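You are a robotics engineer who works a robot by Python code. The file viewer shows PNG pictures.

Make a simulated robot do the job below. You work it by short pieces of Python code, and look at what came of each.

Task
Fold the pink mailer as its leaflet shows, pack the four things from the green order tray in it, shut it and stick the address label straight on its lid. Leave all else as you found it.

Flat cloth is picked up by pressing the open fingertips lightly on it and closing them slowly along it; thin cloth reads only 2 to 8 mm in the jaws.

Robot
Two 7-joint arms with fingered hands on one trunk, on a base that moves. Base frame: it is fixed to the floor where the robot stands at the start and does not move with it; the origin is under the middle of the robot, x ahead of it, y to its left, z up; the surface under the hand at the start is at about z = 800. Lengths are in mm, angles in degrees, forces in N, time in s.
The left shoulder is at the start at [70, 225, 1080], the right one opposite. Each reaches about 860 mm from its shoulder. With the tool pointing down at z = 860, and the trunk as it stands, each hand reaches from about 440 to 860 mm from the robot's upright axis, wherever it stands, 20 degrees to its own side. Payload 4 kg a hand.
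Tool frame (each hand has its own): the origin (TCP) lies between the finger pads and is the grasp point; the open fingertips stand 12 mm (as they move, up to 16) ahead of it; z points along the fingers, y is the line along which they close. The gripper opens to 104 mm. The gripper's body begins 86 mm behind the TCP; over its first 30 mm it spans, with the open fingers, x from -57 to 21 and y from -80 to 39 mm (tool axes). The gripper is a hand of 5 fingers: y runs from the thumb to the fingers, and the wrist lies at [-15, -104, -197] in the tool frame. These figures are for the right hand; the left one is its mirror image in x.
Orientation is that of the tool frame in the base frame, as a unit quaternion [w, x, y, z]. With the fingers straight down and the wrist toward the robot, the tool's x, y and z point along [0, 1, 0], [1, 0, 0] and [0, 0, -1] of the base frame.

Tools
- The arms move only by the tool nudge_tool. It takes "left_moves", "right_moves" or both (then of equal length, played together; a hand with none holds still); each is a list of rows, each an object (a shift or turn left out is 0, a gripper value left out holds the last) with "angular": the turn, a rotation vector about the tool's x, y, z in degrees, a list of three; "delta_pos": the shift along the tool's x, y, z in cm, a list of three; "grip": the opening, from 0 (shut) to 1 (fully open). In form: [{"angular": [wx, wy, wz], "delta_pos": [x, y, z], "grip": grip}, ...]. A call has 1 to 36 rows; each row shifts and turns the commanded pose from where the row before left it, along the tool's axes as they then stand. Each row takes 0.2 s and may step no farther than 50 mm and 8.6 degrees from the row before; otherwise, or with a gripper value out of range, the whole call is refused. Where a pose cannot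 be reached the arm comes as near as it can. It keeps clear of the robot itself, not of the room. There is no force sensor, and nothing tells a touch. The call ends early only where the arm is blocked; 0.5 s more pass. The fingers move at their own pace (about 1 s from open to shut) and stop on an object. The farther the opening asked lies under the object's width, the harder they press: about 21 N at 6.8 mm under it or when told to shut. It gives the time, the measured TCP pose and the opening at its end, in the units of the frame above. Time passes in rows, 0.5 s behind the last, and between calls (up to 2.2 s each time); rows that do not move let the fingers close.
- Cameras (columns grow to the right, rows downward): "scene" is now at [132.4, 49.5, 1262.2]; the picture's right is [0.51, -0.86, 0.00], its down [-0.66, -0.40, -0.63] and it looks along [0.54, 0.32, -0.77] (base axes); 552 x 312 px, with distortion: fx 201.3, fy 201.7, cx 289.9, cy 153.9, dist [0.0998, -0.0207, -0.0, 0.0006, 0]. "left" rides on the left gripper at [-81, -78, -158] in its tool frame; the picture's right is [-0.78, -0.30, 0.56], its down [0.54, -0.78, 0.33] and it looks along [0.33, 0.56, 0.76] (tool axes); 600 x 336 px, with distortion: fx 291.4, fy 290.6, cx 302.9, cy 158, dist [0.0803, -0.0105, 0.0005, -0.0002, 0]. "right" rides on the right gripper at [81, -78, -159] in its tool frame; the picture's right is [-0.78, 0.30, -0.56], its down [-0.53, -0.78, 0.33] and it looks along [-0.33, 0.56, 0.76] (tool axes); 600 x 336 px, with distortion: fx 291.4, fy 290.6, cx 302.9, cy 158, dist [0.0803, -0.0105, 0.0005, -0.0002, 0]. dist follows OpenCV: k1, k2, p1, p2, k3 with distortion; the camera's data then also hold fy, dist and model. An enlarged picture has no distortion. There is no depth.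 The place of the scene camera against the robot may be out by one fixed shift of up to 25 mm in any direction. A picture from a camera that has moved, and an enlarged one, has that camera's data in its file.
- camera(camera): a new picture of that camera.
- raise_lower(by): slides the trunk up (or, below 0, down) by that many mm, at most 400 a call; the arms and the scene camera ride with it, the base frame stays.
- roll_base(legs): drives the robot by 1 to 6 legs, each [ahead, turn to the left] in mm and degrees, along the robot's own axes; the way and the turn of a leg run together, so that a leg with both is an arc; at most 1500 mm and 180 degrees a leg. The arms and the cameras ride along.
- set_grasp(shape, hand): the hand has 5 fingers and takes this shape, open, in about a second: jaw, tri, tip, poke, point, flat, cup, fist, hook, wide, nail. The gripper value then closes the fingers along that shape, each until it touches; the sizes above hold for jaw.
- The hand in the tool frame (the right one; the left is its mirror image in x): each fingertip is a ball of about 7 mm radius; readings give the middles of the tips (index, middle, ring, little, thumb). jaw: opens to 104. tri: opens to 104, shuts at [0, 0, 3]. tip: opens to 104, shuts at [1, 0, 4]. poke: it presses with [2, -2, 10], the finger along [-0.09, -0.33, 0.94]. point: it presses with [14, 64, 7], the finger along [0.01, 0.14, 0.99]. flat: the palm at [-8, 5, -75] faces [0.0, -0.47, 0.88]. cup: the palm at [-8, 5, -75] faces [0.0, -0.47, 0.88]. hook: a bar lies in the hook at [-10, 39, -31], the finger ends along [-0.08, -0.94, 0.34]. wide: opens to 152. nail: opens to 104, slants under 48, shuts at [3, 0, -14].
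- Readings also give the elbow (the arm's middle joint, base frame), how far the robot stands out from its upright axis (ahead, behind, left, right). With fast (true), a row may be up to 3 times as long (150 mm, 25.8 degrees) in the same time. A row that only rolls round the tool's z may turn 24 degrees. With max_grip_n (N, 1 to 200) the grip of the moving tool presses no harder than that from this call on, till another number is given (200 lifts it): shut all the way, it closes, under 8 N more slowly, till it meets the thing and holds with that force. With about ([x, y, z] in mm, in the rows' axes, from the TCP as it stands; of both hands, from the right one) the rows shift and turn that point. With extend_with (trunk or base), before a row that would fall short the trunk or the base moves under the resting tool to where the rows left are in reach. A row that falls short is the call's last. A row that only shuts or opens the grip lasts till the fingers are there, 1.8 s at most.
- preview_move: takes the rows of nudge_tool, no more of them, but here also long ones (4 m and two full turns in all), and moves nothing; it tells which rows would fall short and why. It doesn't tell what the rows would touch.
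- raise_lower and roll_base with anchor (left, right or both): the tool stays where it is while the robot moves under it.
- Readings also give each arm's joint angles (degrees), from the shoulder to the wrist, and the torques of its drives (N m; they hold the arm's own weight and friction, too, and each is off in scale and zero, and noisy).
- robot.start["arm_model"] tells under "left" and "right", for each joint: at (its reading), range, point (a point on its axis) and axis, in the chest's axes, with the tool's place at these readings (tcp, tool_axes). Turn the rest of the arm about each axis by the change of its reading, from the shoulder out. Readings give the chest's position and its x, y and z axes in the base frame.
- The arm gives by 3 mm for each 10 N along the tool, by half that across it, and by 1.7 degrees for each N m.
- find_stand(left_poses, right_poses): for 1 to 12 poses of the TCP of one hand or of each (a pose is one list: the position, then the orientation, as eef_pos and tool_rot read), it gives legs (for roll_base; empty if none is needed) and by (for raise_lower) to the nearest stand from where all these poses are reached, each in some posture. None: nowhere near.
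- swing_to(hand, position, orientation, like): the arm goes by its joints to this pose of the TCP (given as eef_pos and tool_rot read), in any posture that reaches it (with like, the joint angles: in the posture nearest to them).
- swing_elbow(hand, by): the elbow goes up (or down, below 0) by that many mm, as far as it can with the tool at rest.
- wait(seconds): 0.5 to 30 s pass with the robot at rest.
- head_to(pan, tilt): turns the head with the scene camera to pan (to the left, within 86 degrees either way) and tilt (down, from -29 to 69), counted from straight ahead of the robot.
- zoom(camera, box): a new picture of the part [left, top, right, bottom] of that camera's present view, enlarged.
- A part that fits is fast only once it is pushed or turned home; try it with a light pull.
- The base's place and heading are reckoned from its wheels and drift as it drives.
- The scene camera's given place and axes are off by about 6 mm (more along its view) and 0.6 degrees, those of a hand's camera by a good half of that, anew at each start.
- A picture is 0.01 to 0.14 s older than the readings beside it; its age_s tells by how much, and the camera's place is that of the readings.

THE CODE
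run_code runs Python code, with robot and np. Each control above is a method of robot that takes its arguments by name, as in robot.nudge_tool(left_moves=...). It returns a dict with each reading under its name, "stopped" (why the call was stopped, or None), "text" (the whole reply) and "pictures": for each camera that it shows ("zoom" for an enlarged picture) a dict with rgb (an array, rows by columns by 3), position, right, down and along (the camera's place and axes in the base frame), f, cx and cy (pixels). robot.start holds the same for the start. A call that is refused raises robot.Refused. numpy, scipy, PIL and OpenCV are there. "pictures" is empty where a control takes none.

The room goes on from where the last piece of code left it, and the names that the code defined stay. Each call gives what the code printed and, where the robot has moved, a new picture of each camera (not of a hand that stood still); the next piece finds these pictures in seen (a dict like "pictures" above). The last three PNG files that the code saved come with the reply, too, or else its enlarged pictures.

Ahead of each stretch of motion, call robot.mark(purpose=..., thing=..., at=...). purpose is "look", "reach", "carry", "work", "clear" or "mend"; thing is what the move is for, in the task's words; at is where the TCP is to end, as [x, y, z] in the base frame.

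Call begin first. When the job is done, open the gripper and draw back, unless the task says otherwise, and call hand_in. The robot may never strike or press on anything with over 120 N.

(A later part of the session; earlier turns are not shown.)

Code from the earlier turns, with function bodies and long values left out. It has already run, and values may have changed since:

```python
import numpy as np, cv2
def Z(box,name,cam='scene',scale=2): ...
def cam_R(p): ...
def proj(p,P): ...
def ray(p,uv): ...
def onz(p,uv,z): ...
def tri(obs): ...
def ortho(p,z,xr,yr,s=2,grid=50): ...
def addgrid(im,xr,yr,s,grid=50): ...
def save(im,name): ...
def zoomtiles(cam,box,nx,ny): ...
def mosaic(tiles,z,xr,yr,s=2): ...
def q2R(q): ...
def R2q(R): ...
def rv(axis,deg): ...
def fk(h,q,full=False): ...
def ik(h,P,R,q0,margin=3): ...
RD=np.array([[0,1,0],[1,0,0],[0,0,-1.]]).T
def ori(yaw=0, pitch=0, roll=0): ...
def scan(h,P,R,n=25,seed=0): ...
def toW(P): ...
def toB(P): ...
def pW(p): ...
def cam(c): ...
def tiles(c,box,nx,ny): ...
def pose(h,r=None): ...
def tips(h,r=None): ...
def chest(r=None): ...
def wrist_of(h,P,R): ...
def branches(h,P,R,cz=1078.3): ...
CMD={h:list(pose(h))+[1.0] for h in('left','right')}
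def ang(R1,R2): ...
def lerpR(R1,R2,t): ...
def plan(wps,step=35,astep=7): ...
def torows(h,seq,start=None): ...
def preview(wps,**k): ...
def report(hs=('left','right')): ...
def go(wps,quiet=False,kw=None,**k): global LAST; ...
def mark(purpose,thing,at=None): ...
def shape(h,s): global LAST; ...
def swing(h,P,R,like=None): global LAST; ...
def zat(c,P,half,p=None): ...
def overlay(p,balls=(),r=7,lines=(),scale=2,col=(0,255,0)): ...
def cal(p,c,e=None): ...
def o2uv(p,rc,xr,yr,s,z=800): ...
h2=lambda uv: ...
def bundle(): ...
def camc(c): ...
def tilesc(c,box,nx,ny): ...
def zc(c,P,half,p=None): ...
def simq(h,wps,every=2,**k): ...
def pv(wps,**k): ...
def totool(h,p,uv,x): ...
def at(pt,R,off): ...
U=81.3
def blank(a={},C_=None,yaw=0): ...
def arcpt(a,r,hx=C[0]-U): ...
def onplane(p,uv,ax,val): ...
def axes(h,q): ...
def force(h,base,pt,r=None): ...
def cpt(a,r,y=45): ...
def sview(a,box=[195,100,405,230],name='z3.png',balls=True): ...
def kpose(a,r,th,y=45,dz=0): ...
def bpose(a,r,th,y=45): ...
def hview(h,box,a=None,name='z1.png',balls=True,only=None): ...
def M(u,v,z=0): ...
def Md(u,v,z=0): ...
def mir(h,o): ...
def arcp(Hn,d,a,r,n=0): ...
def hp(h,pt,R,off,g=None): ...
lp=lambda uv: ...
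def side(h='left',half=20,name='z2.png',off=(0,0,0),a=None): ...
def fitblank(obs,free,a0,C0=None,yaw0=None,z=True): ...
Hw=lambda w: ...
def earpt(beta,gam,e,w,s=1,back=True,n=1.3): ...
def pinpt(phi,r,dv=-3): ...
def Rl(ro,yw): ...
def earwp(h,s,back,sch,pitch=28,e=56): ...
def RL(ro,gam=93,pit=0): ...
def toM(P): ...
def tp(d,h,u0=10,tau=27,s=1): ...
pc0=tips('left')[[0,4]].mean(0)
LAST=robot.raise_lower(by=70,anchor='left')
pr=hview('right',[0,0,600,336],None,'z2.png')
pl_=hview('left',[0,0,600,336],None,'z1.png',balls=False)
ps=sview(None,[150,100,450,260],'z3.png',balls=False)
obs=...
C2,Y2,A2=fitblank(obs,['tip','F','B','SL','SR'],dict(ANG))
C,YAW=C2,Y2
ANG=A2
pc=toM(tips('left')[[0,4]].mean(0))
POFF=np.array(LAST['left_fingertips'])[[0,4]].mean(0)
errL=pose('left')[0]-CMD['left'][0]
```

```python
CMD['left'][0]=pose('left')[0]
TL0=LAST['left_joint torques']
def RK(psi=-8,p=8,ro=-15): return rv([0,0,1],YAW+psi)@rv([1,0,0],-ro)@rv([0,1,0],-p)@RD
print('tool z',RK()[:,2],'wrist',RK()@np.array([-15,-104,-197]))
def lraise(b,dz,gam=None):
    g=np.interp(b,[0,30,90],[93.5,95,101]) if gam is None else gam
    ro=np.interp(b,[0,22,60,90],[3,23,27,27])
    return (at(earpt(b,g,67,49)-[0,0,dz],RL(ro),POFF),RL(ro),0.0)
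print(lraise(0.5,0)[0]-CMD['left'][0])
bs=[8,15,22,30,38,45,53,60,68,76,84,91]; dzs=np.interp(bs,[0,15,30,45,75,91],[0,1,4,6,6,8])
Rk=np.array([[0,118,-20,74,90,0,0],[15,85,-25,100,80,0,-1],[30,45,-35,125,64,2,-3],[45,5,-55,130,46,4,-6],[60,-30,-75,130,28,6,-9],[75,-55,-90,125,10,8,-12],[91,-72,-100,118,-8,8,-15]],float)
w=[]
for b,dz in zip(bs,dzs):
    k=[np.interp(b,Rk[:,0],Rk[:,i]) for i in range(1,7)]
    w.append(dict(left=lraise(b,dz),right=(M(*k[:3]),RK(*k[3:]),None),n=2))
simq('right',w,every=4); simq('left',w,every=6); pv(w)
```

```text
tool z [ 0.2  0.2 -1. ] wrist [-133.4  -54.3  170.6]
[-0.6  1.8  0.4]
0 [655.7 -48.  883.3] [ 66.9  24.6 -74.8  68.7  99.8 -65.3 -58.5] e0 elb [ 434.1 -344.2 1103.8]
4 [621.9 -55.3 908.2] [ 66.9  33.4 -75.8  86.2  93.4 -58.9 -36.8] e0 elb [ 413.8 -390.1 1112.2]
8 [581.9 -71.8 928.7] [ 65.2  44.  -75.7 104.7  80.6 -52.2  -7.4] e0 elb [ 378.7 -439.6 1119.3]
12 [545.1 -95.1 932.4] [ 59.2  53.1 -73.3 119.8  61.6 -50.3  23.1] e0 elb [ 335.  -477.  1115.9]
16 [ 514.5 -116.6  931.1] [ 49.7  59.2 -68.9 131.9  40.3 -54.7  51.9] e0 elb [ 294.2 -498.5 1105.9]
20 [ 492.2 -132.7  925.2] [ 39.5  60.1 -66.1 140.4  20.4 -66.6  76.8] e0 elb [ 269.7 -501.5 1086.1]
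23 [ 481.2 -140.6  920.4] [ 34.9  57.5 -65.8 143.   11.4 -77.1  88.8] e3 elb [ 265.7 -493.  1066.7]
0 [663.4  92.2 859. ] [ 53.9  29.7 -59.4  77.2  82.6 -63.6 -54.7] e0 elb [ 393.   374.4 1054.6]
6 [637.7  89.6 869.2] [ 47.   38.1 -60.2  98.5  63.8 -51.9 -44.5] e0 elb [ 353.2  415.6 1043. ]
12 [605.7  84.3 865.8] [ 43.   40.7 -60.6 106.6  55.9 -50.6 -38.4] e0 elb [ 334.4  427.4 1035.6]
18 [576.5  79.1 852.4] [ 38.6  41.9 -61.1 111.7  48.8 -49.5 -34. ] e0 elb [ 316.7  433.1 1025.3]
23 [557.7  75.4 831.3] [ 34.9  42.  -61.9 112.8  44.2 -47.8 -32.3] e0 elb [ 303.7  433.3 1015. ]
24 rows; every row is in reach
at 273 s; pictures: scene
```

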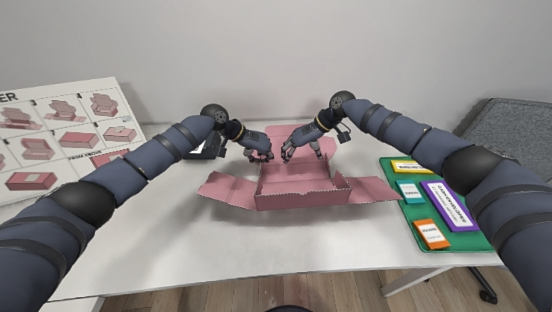

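```python
Rk[-1]=[91,-70,-100,110,-6,3,-15]; Rk[-2]=[75,-53,-90,122,11,4,-12]; Rk[-3,5]=4
w=[]
for b,dz in zip(bs,dzs):
    k=[np.interp(b,Rk[:,0],Rk[:,i]) for i in range(1,7)]
    w.append(dict(left=lraise(b,dz),right=(M(*k[:3]),RK(*k[3:]),None),n=2))
mark('work','pink mailer: raise the back wall',w[-1]['left'][0])
go(w)
print(force('left',TL0,tips('left')[0]), toM(tips('left')[[0,4]].mean(0)), LAST['left_fingertips'])
ANG.update(tip=0,B=90,lid=0,SL=22,SR=0,eBL=101,eFL=102,eFR=105,eBR=102)
ps=sview(ANG,[150,70,450,250],'z3.png')
pl_=hview('left',[0,0,600,336],ANG,'z1.png')
pr=hview('right',[0,0,600,336],ANG,'z2.png')
```

```text
left P [557.6  75.4 835.7] err [-0.2  0.   4.4] rot err [-0.4 -0.8  0.1] w 0.0 q [ 34.9  42.4 -61.8 113.8  43.4 -47.7 -31.4]
right P [ 483.1 -140.7  912.5] err [-0.1 -0.3  0.1] rot err [ 0.  -0.4 -0. ] w 98.6 q [ 41.3  59.6 -69.8 140.9  19.8 -72.8  87.4]
t 277.9 chest [  78.7    1.  1219.6] stopped None
(array([ -1.2,  -2.9, -11.4]), array([-5.1,  1.8,  1.1,  1. , -0.5,  0.5,  0. ])) [ 12.6 112.1  44.8] [[-3.6, 3.0, -13.6], [8.0, -3.6, -57.7], [25.4, -4.7, -66.1], [36.9, -5.6, -70.3], [-4.0, -10.2, -16.5]]
at 278 s; pictures: scene, right, left, z3.png, z1.png, z2.png
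```

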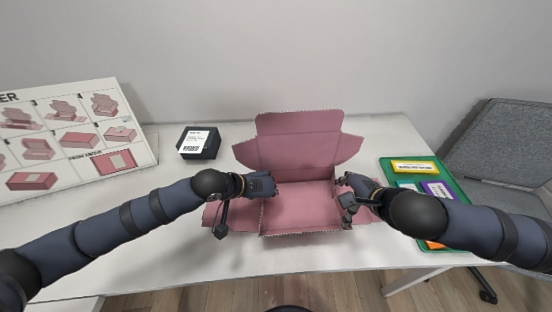

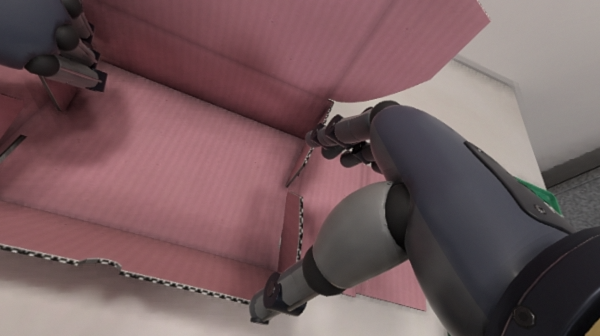

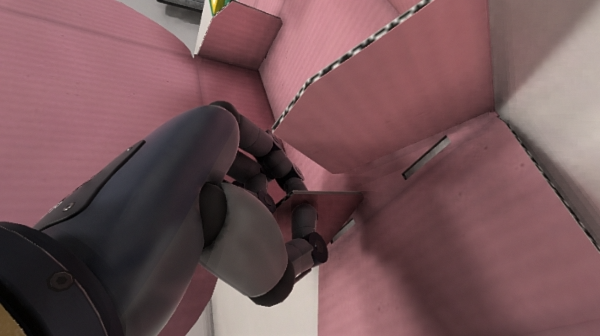

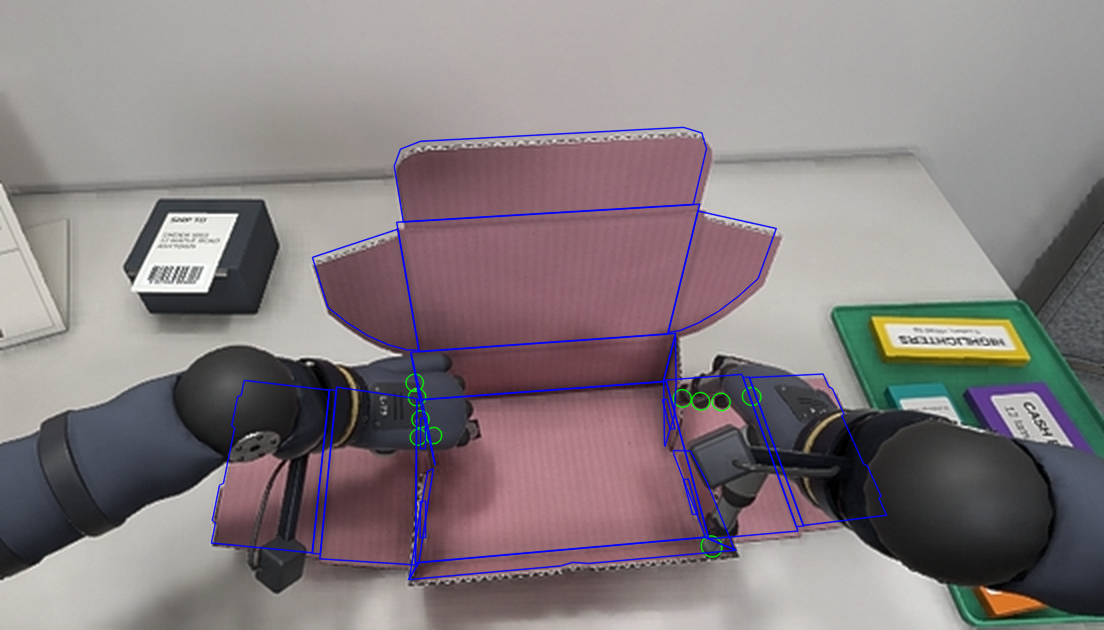

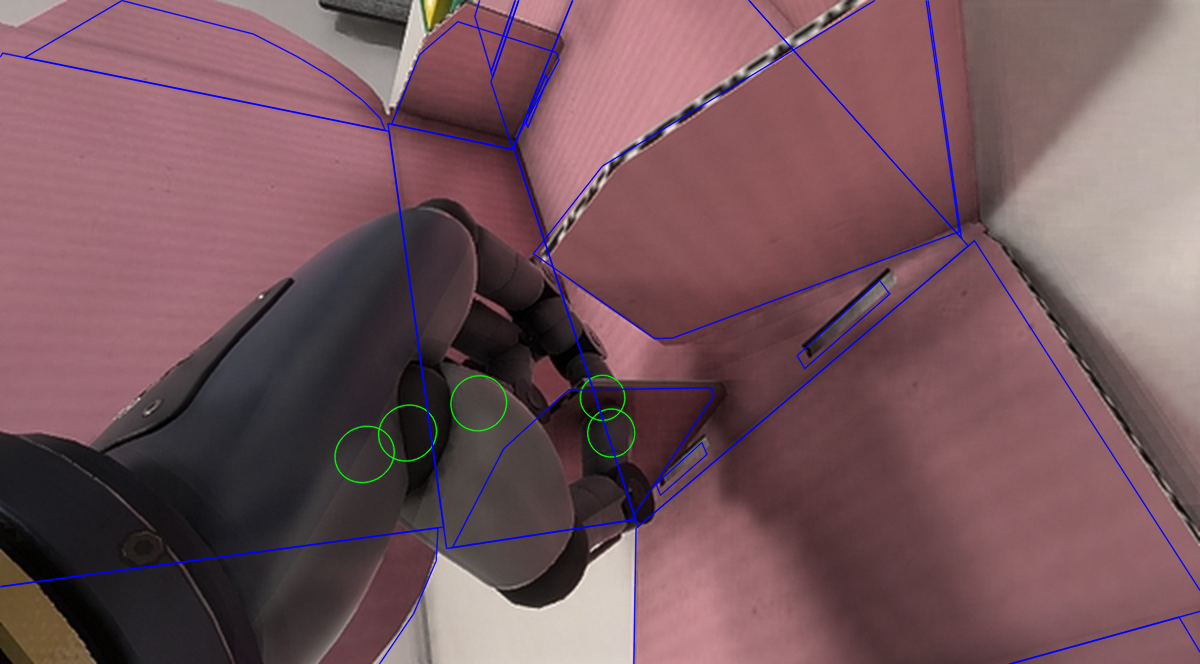

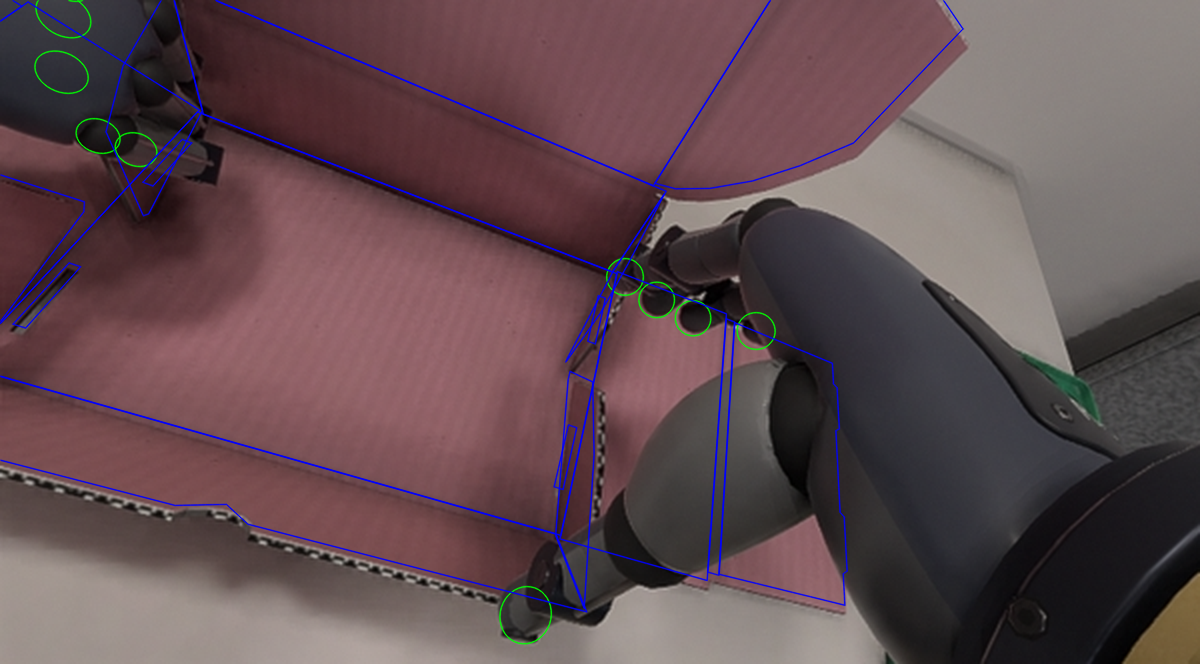

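```python
mark('reach','pink mailer: front wall and right back ear',M(-30,-100,65))
shape('right','wide')
pr=hview('right',[0,0,600,336],None,'z2.png'); pl_=hview('left',[0,0,600,336],None,'z1.png',balls=False)
ps=sview(None,[200,100,400,250],'z3.png',balls=False)
report()
```

```text
right wide [[5.6, 82.5, -13.2], [-10.9, 82.2, -11.0], [-29.0, 81.6, -14.7], [-44.4, 73.6, -33.4], [-1.2, -82.8, -14.0]] 149.2
left P [557.5  75.4 835.6] err [-0.3  0.   4.3] rot err [-0.4 -0.8  0.1] w 0.0 q [ 34.9  42.4 -61.8 113.8  43.4 -47.7 -31.4]
right P [ 483.1 -140.6  912.7] err [-0.1 -0.2  0.3] rot err [ 0.  -0.4  0. ] w 149.2 q [ 41.3  59.6 -69.8 140.9  19.8 -72.8  87.3]
t 278.8 chest [  78.6    0.9 1219.6] stopped None
at 279 s; pictures: scene, right, z2.png, z1.png, z3.png
```

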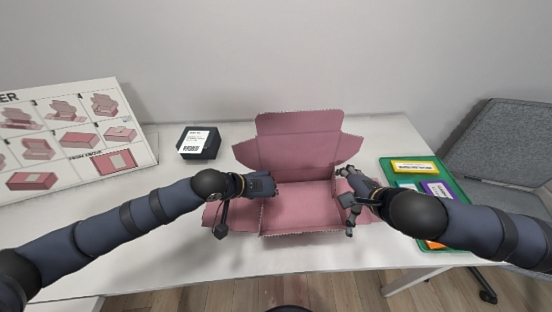

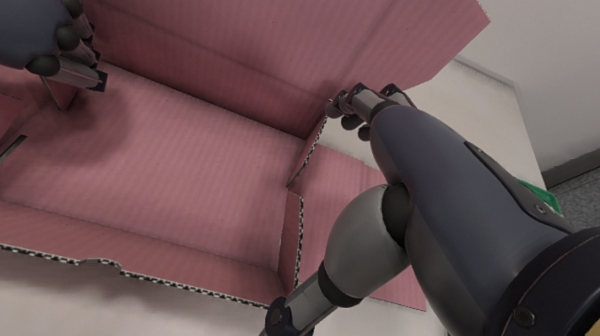

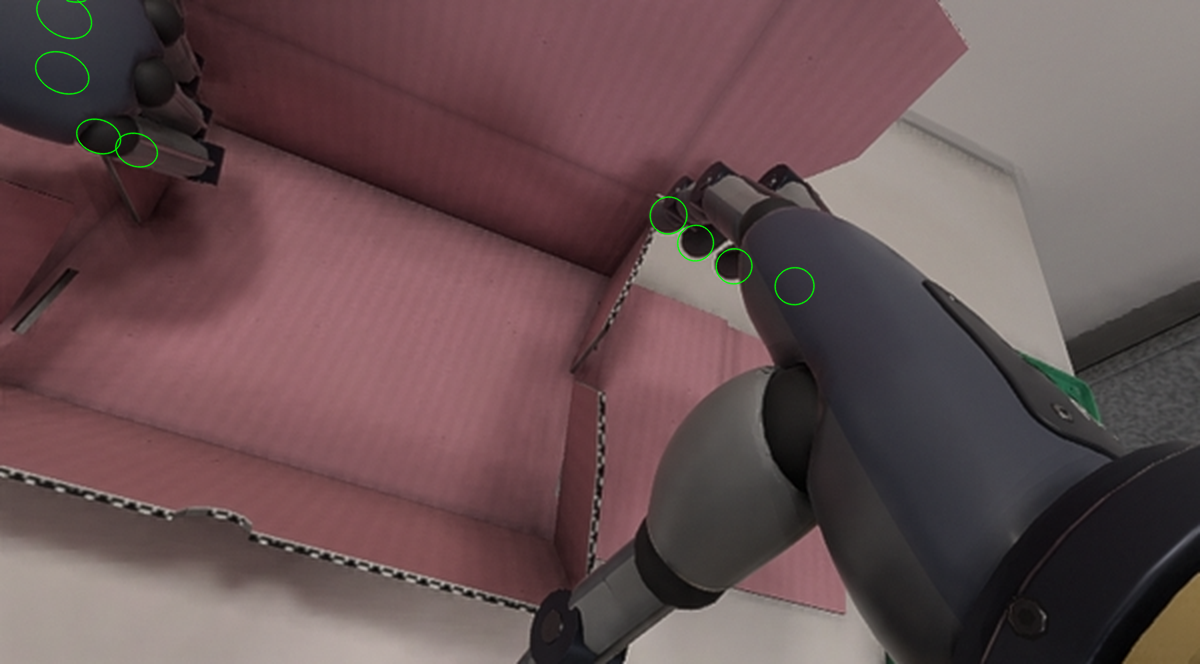

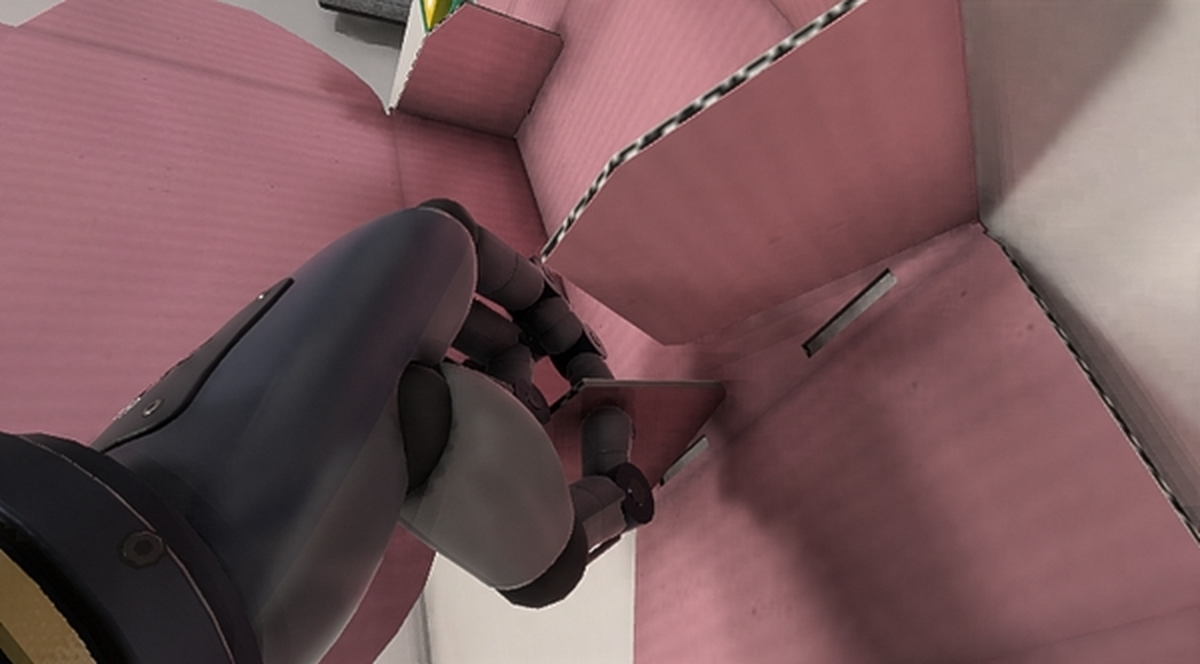

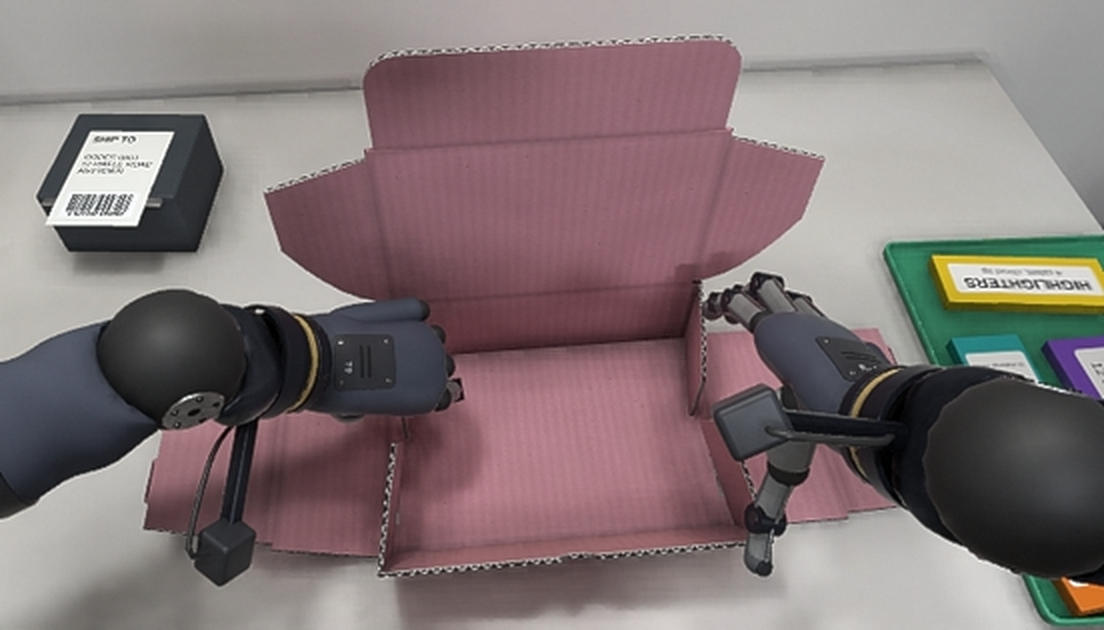

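```python
obs=[(pl_,(803,346),'base',(-26.5,117,0)),(pl_,(887,269),'base',(-60,117,0)),(pl_,(897,281),'base',(-60,121.7,0)),(pl_,(980,223),'base',(-83,125.5,0)),(pl_,(706,437),'base',(26.5,121.7,0)),
 (pl_,(563,38),'eBR',(U+4,-200,0)),(pl_,(467,4),'eBR',(U+60,-200,0)),(pl_,(389,112),'eBR',(U+76,-122.5,-1.3)),(pl_,(540,260),'eFL',(-U-60,200,-1.3)),(pl_,(612,162),'eFL',(-U-72.5,175,-1.3)),
 (pr,(573,372),'eBR',(U+4,-200,-1.3)),(pr,(598,345),'eBR',(U+60,-200,-1.3)),(pr,(609,275),'base',(U,-120,0)),(pr,(846,613),'IR',(-76,-287,-1)),(pr,(79,271),'base',(-26.5,117,0)),(pr,(22,333),'base',(-60,117,0)),
 (pr,(253,537),'F',(-U-78.3,-10.5,-1.3)),(pr,(170,515),'F',(-U-78.3,10.5,-1.3)),(pr,(602,396),'eFR',(-U-60,-200,-1.3)),
 (ps,(381,574),'F',(-U-78.3,123,-1.3)),(ps,(693,415),'eBR',(U+4,-200,-1.3)),(ps,(703,381),'eBR',(U+60,-200,-1.3)),(ps,(700,282),'eBR',(U+76,-122.5,-1.3))]
C2,Y2,A2=fitblank(obs,['F','B','eBR','eFR','eFL'],dict(ANG))
C,YAW=C2,Y2; ANG=A2
blank(ANG,C,YAW)
for e in (77.5,52,45,30): print(e,toM((blank.T['eBR']@np.array([U+73,-122.5-e,-1.3,1]))[:3]))
print('pinch',toM(tips('left')[[0,4]].mean(0)))
hview('right',[150,80,450,250],ANG,'z2.png'); sview(ANG,[280,130,400,220],'z3.png');
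```

```text
C [540.9 -36.5] yaw 5.01 {'F': 60.8, 'B': 92.7, 'eBR': 99.4, 'eFR': 103.6, 'eFL': 99.5} res 5.315864398628896
77.5 [   1.3 -111.1   69.3]
52 [  26.4 -115.3   70.5]
45 [  33.3 -116.4   70.8]
30 [  48.1 -118.9   71.5]
pinch [ 16.  113.7  44.7]
at 279 s; pictures: z2.png, z3.png
```

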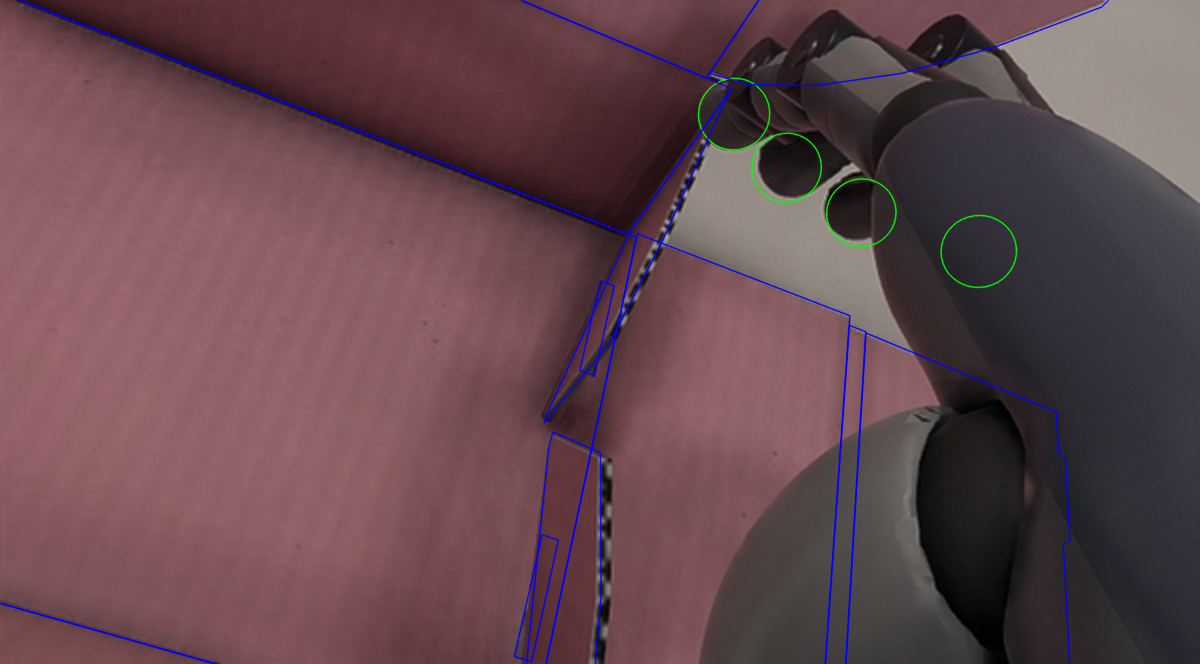

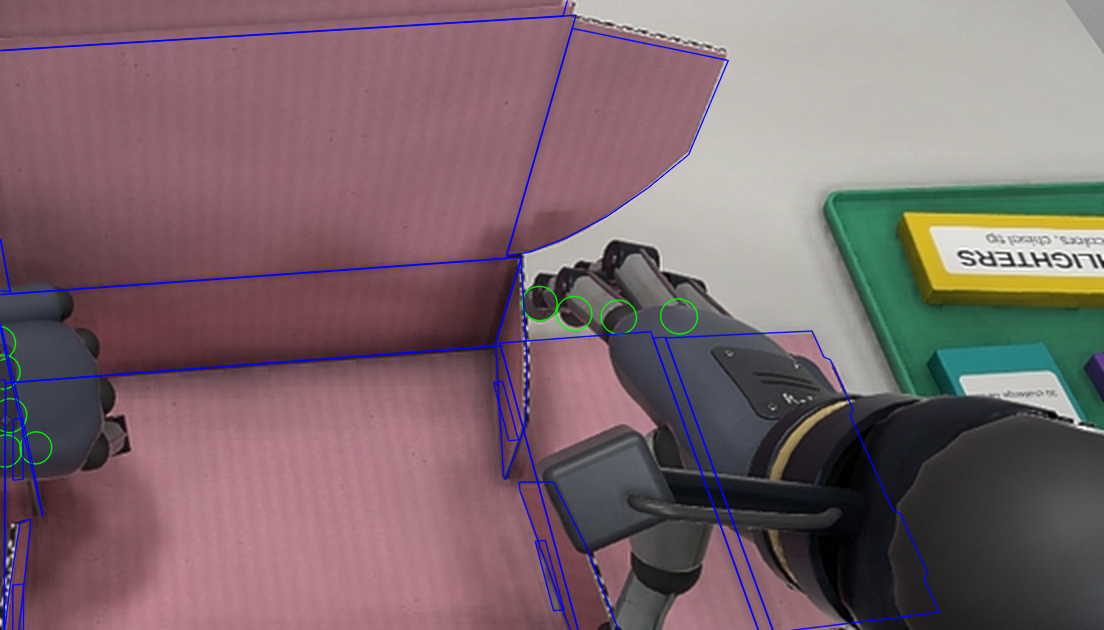

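```python
RKh=RK(-11,13,-15)
THW=np.array([-0.6,-67.5,-3.5]); MIDW=np.array([-11,67,-0.5])
Pk=at(M(-8,-109,85),RKh,MIDW); print('thumb',toM(Pk+RKh@THW))
PLp=CMD['left'][0]+[0,0,-8]
w=[dict(right=(Pk+Md(-3,0,22),RK(-9,9,-15),0.84),left=(CMD['left'][0]+[0,0,-3],None,None),n=2),dict(right=(Pk,RKh,0.78),left=(PLp,None,None),n=3)]
simq('right',w+[dict(right=(Pk+Md(46,-8,-14),RKh,None))]); TL1=LAST['left_joint torques']
go(w)
print(LAST['right_fingertips']); print(np.array([toM(t) for t in tips('right')]))
print(force('left',TL1,tips('left')[0]))
hview('right',[150,80,450,336],ANG,'z2.png'); sview(ANG,[200,100,400,250],'z3.png');
```

```text
thumb [-134.   -67.1   61.3]
0 [ 479.6 -132.5  904.8] [ 38.5  56.8 -71.4 141.4  11.6 -76.   90.8] e0 elb [ 275.6 -490.2 1069.6]
2 [ 477.1 -124.6  889.9] [ 34.   53.2 -74.3 140.7  -1.  -79.6  94.9] e0 elb [ 272.  -477.1 1045.9]
4 [ 479.1 -124.4  875.2] [ 31.1  51.8 -76.1 138.6  -8.5 -79.8  97.5] e0 elb [ 266.1 -471.5 1034.1]
6 [ 525.6 -128.4  861.2] [ 34.5  50.5 -74.2 130.2  -3.9 -73.1  96.1] e0 elb [ 280.3 -466.6 1037.2]
left P [556.8  73.8 834.1] err [-1.  -1.5 10.8] rot err [-0.6 -0.9  0.2] w 0.0 q [ 34.4  42.1 -62.  113.1  42.9 -46.9 -31.6]
right P [ 479.3 -124.9  874.8] err [ 0.2 -0.5 -0.4] rot err [-0.2 -0.2 -0.1] w 118.7 q [ 31.4  51.5 -76.9 138.1  -9.1 -79.9  97.8]
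t 280.9 chest [  76.6    1.6 1222.5] stopped None
[[6.8, 63.4, -1.3], [-10.8, 65.1, -0.7], [-26.9, 67.3, -4.0], [-42.8, 64.6, -24.3], [-0.6, -62.4, -2.3]]
[[  -8.2  -91.9   89.3]
 [  -9.7 -108.9   84.7]
 [ -11.5 -125.4   84.2]
 [ -22.5 -143.9   98.6]
 [-128.7  -68.5   60.6]]
(array([ 0.6, -1.4, -9.2]), array([-0.3,  0.1, -0.1,  0.2, -0.1,  0. , -0.1]))
at 281 s; pictures: scene, right, z2.png, z3.png
```

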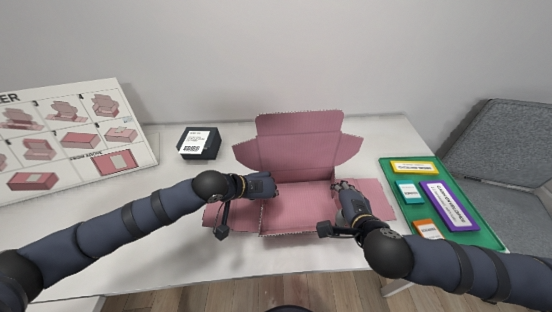

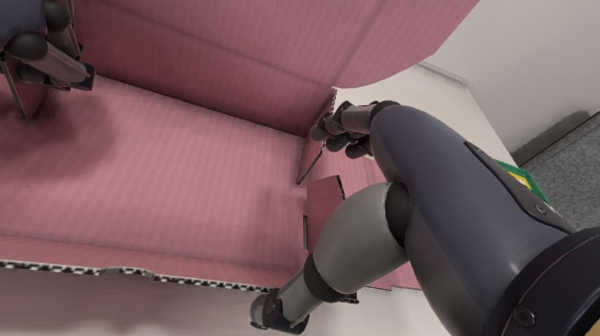

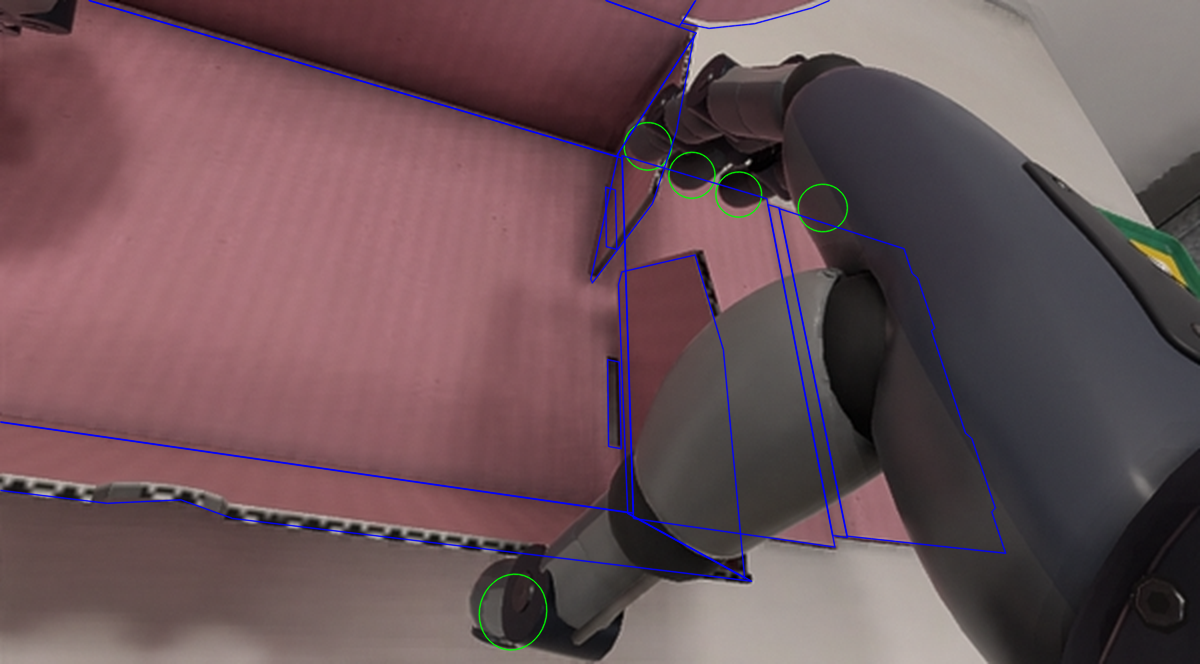

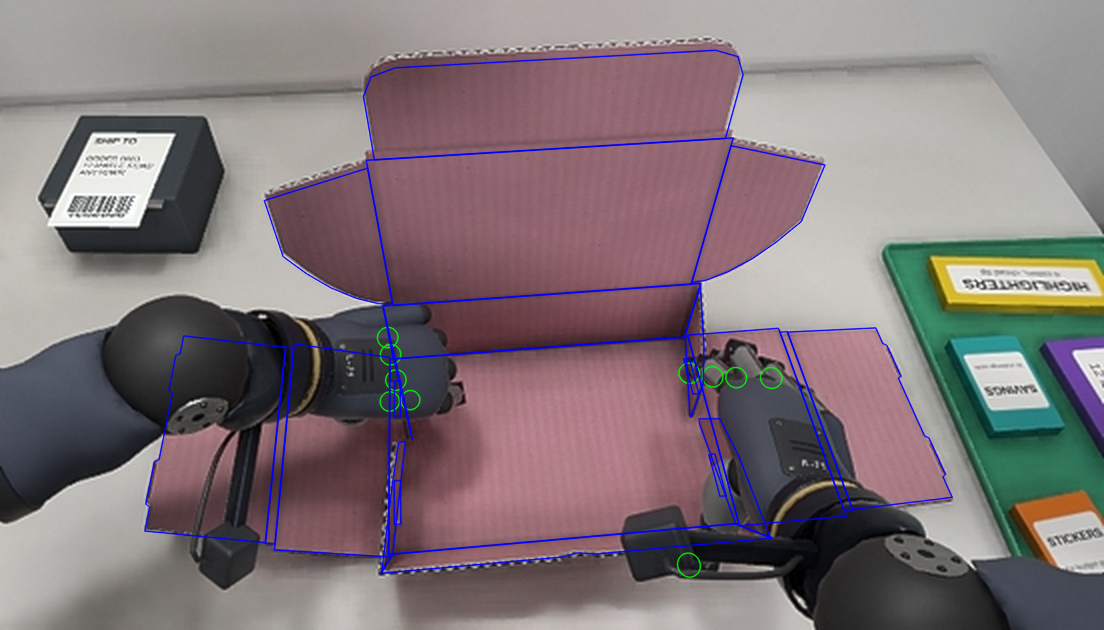

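```python
hview('right',[200,230,380,336],None,'z2.png'); print(LAST['right_fingertips'])
r=robot.camera(camera='right'); print(r['right_fingertips'] if 'right_fingertips' in r else r['text'])
TR0=LAST['right_joint torques']; print(TR0)
```

```text
[[6.8, 63.4, -1.3], [-10.8, 65.1, -0.7], [-26.9, 67.3, -4.0], [-42.8, 64.6, -24.3], [-0.6, -62.4, -2.3]]
taken
[8.98, 2.54, 5.82, 4.18, -0.91, 0.16, -0.23]
at 281 s; pictures: z2.png
```

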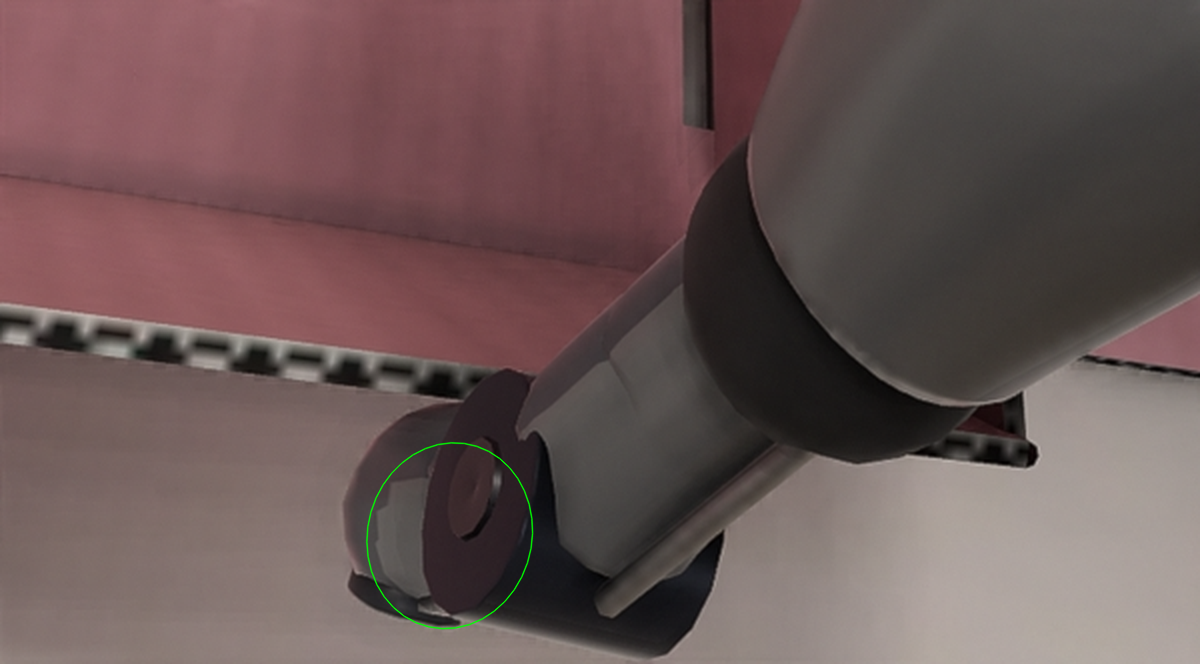

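```python
Pk2=Pk+Md(45,-8,0)
mark('work','pink mailer: raise the front wall',Pk2)
go([dict(right=(Pk+Md(10,-2,0),None,0.84),n=2),dict(right=(Pk2,None,None),step=7)])
print(LAST['right_fingertips']); print(np.array([toM(t) for t in tips('right')]))
print(force('right',TR0,tips('right')[4]))
ANG['F']=90
pr=hview('right',[150,80,450,336],ANG,'z2.png'); ps=sview(ANG,[200,100,400,250],'z3.png'); pl_=hview('left',[0,0,600,336],ANG,'z1.png')
```

```text
right P [ 525.4 -129.   876.1] err [ 0.8 -0.6  0.9] rot err [-0.5 -0.2 -0.2] w 127.3 q [ 35.2  50.6 -73.3 131.8  -2.4 -74.8  95. ]
t 282.8 chest [  76.5    1.7 1222.5] stopped None
[[6.1, 69.8, -3.6], [-11.3, 70.5, -3.1], [-27.6, 71.1, -6.8], [-42.5, 67.1, -26.1], [1.0, -72.2, -5.6]]
[[  42.6 -102.8   94.1]
 [  40.1 -119.4   89.4]
 [  36.6 -135.8   88.9]
 [  24.8 -152.7  102.5]
 [ -93.   -73.3   63.2]]
(array([ 2.1, -0.6,  0.3]), array([ 0.6, -0.1,  0.2, -0.2,  0.1, -0.1,  0.1]))
at 283 s; pictures: scene, right, z2.png, z3.png, z1.png
```

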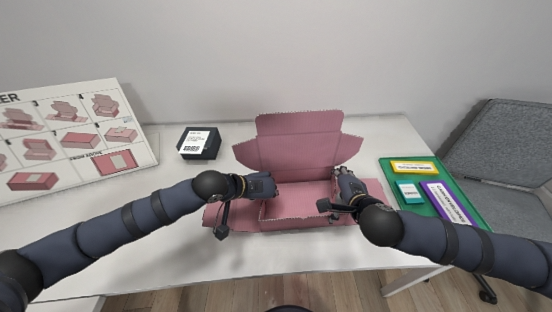

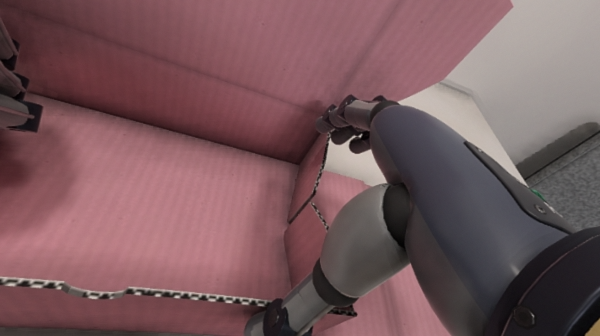

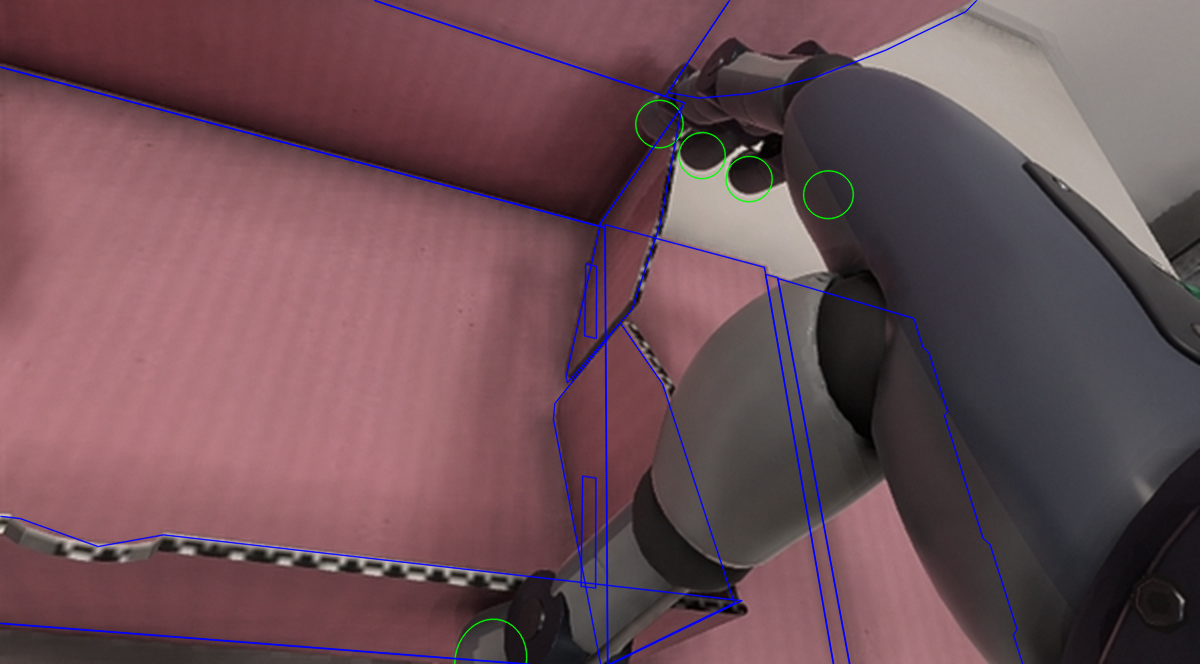

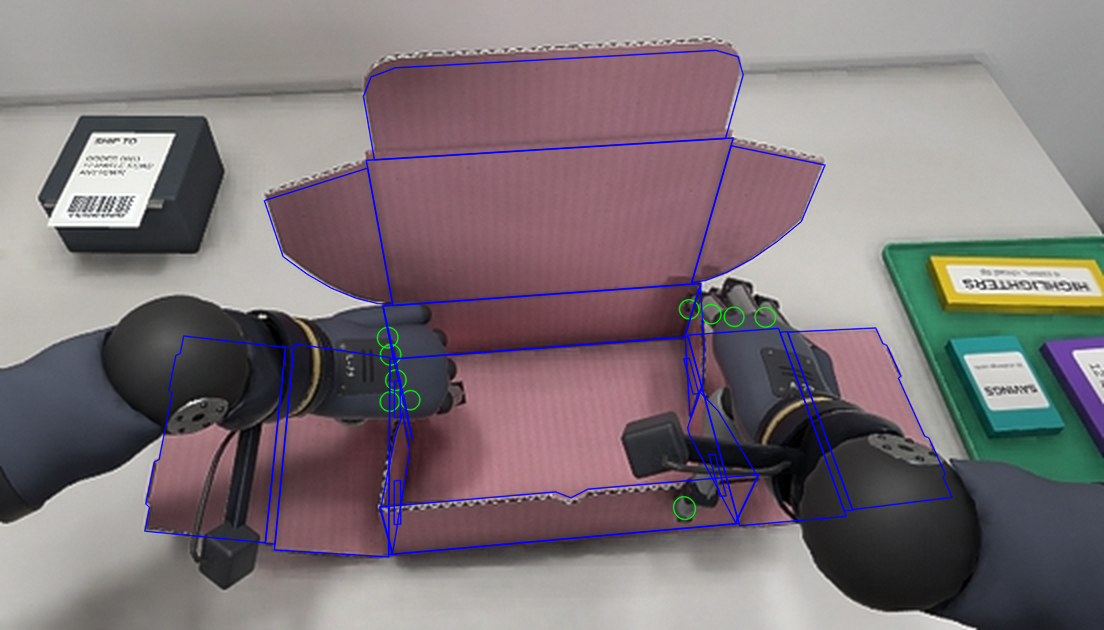

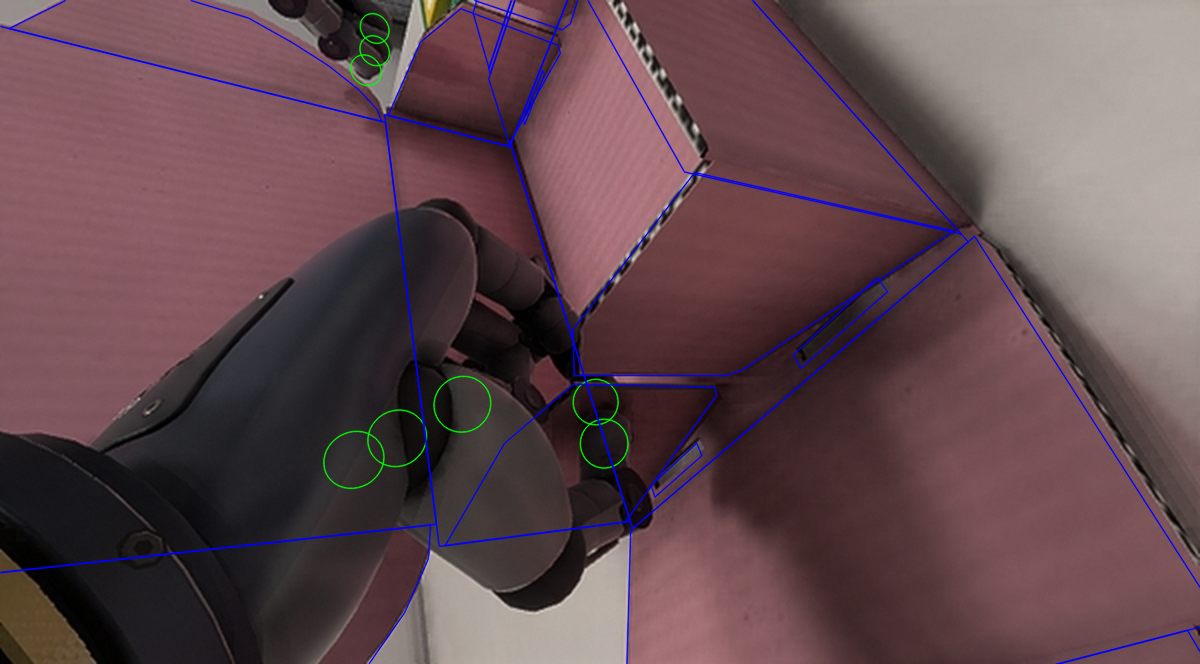

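```python
MIDW=np.array([-11.0,70.3,-3.1]); eR=pose('right')[0]-CMD['right'][0]
RKh2=RK(-11,9.5,-15)
Pk3=at(M(41,-117.7,80),RKh2,MIDW)-eR
go([dict(right=(Pk3,RKh2,None),n=2)])
print(LAST['right_fingertips']); print(np.array([toM(t) for t in tips('right')]))
pr=hview('right',[280,100,380,170],ANG,'z2.png',only=['eBR']); ps=sview(None,[310,155,350,185],'z3.png'); pl_=hview('left',[150,0,260,70],ANG,'z1.png',only=['eBR'])
```

```text
right P [ 522.6 -128.5  869. ] err [-1.7 -0.4 -1.2] rot err [-0.3 -0.6 -0.1] w 127.6 q [ 36.   50.8 -72.7 130.8   2.2 -73.6  93.7]
t 284.1 chest [  76.5    1.6 1222.5] stopped None
[[6.1, 69.8, -3.6], [-11.3, 70.5, -3.1], [-27.6, 71.1, -6.8], [-42.5, 67.1, -26.1], [0.5, -71.8, -5.1]]
[[  40.9 -101.2   83.5]
 [  38.5 -117.7   78.7]
 [  35.3 -134.1   78.1]
 [  24.4 -151.5   92. ]
 [ -96.1  -74.    59.4]]
at 284 s; pictures: scene, right, z2.png, z3.png, z1.png
```

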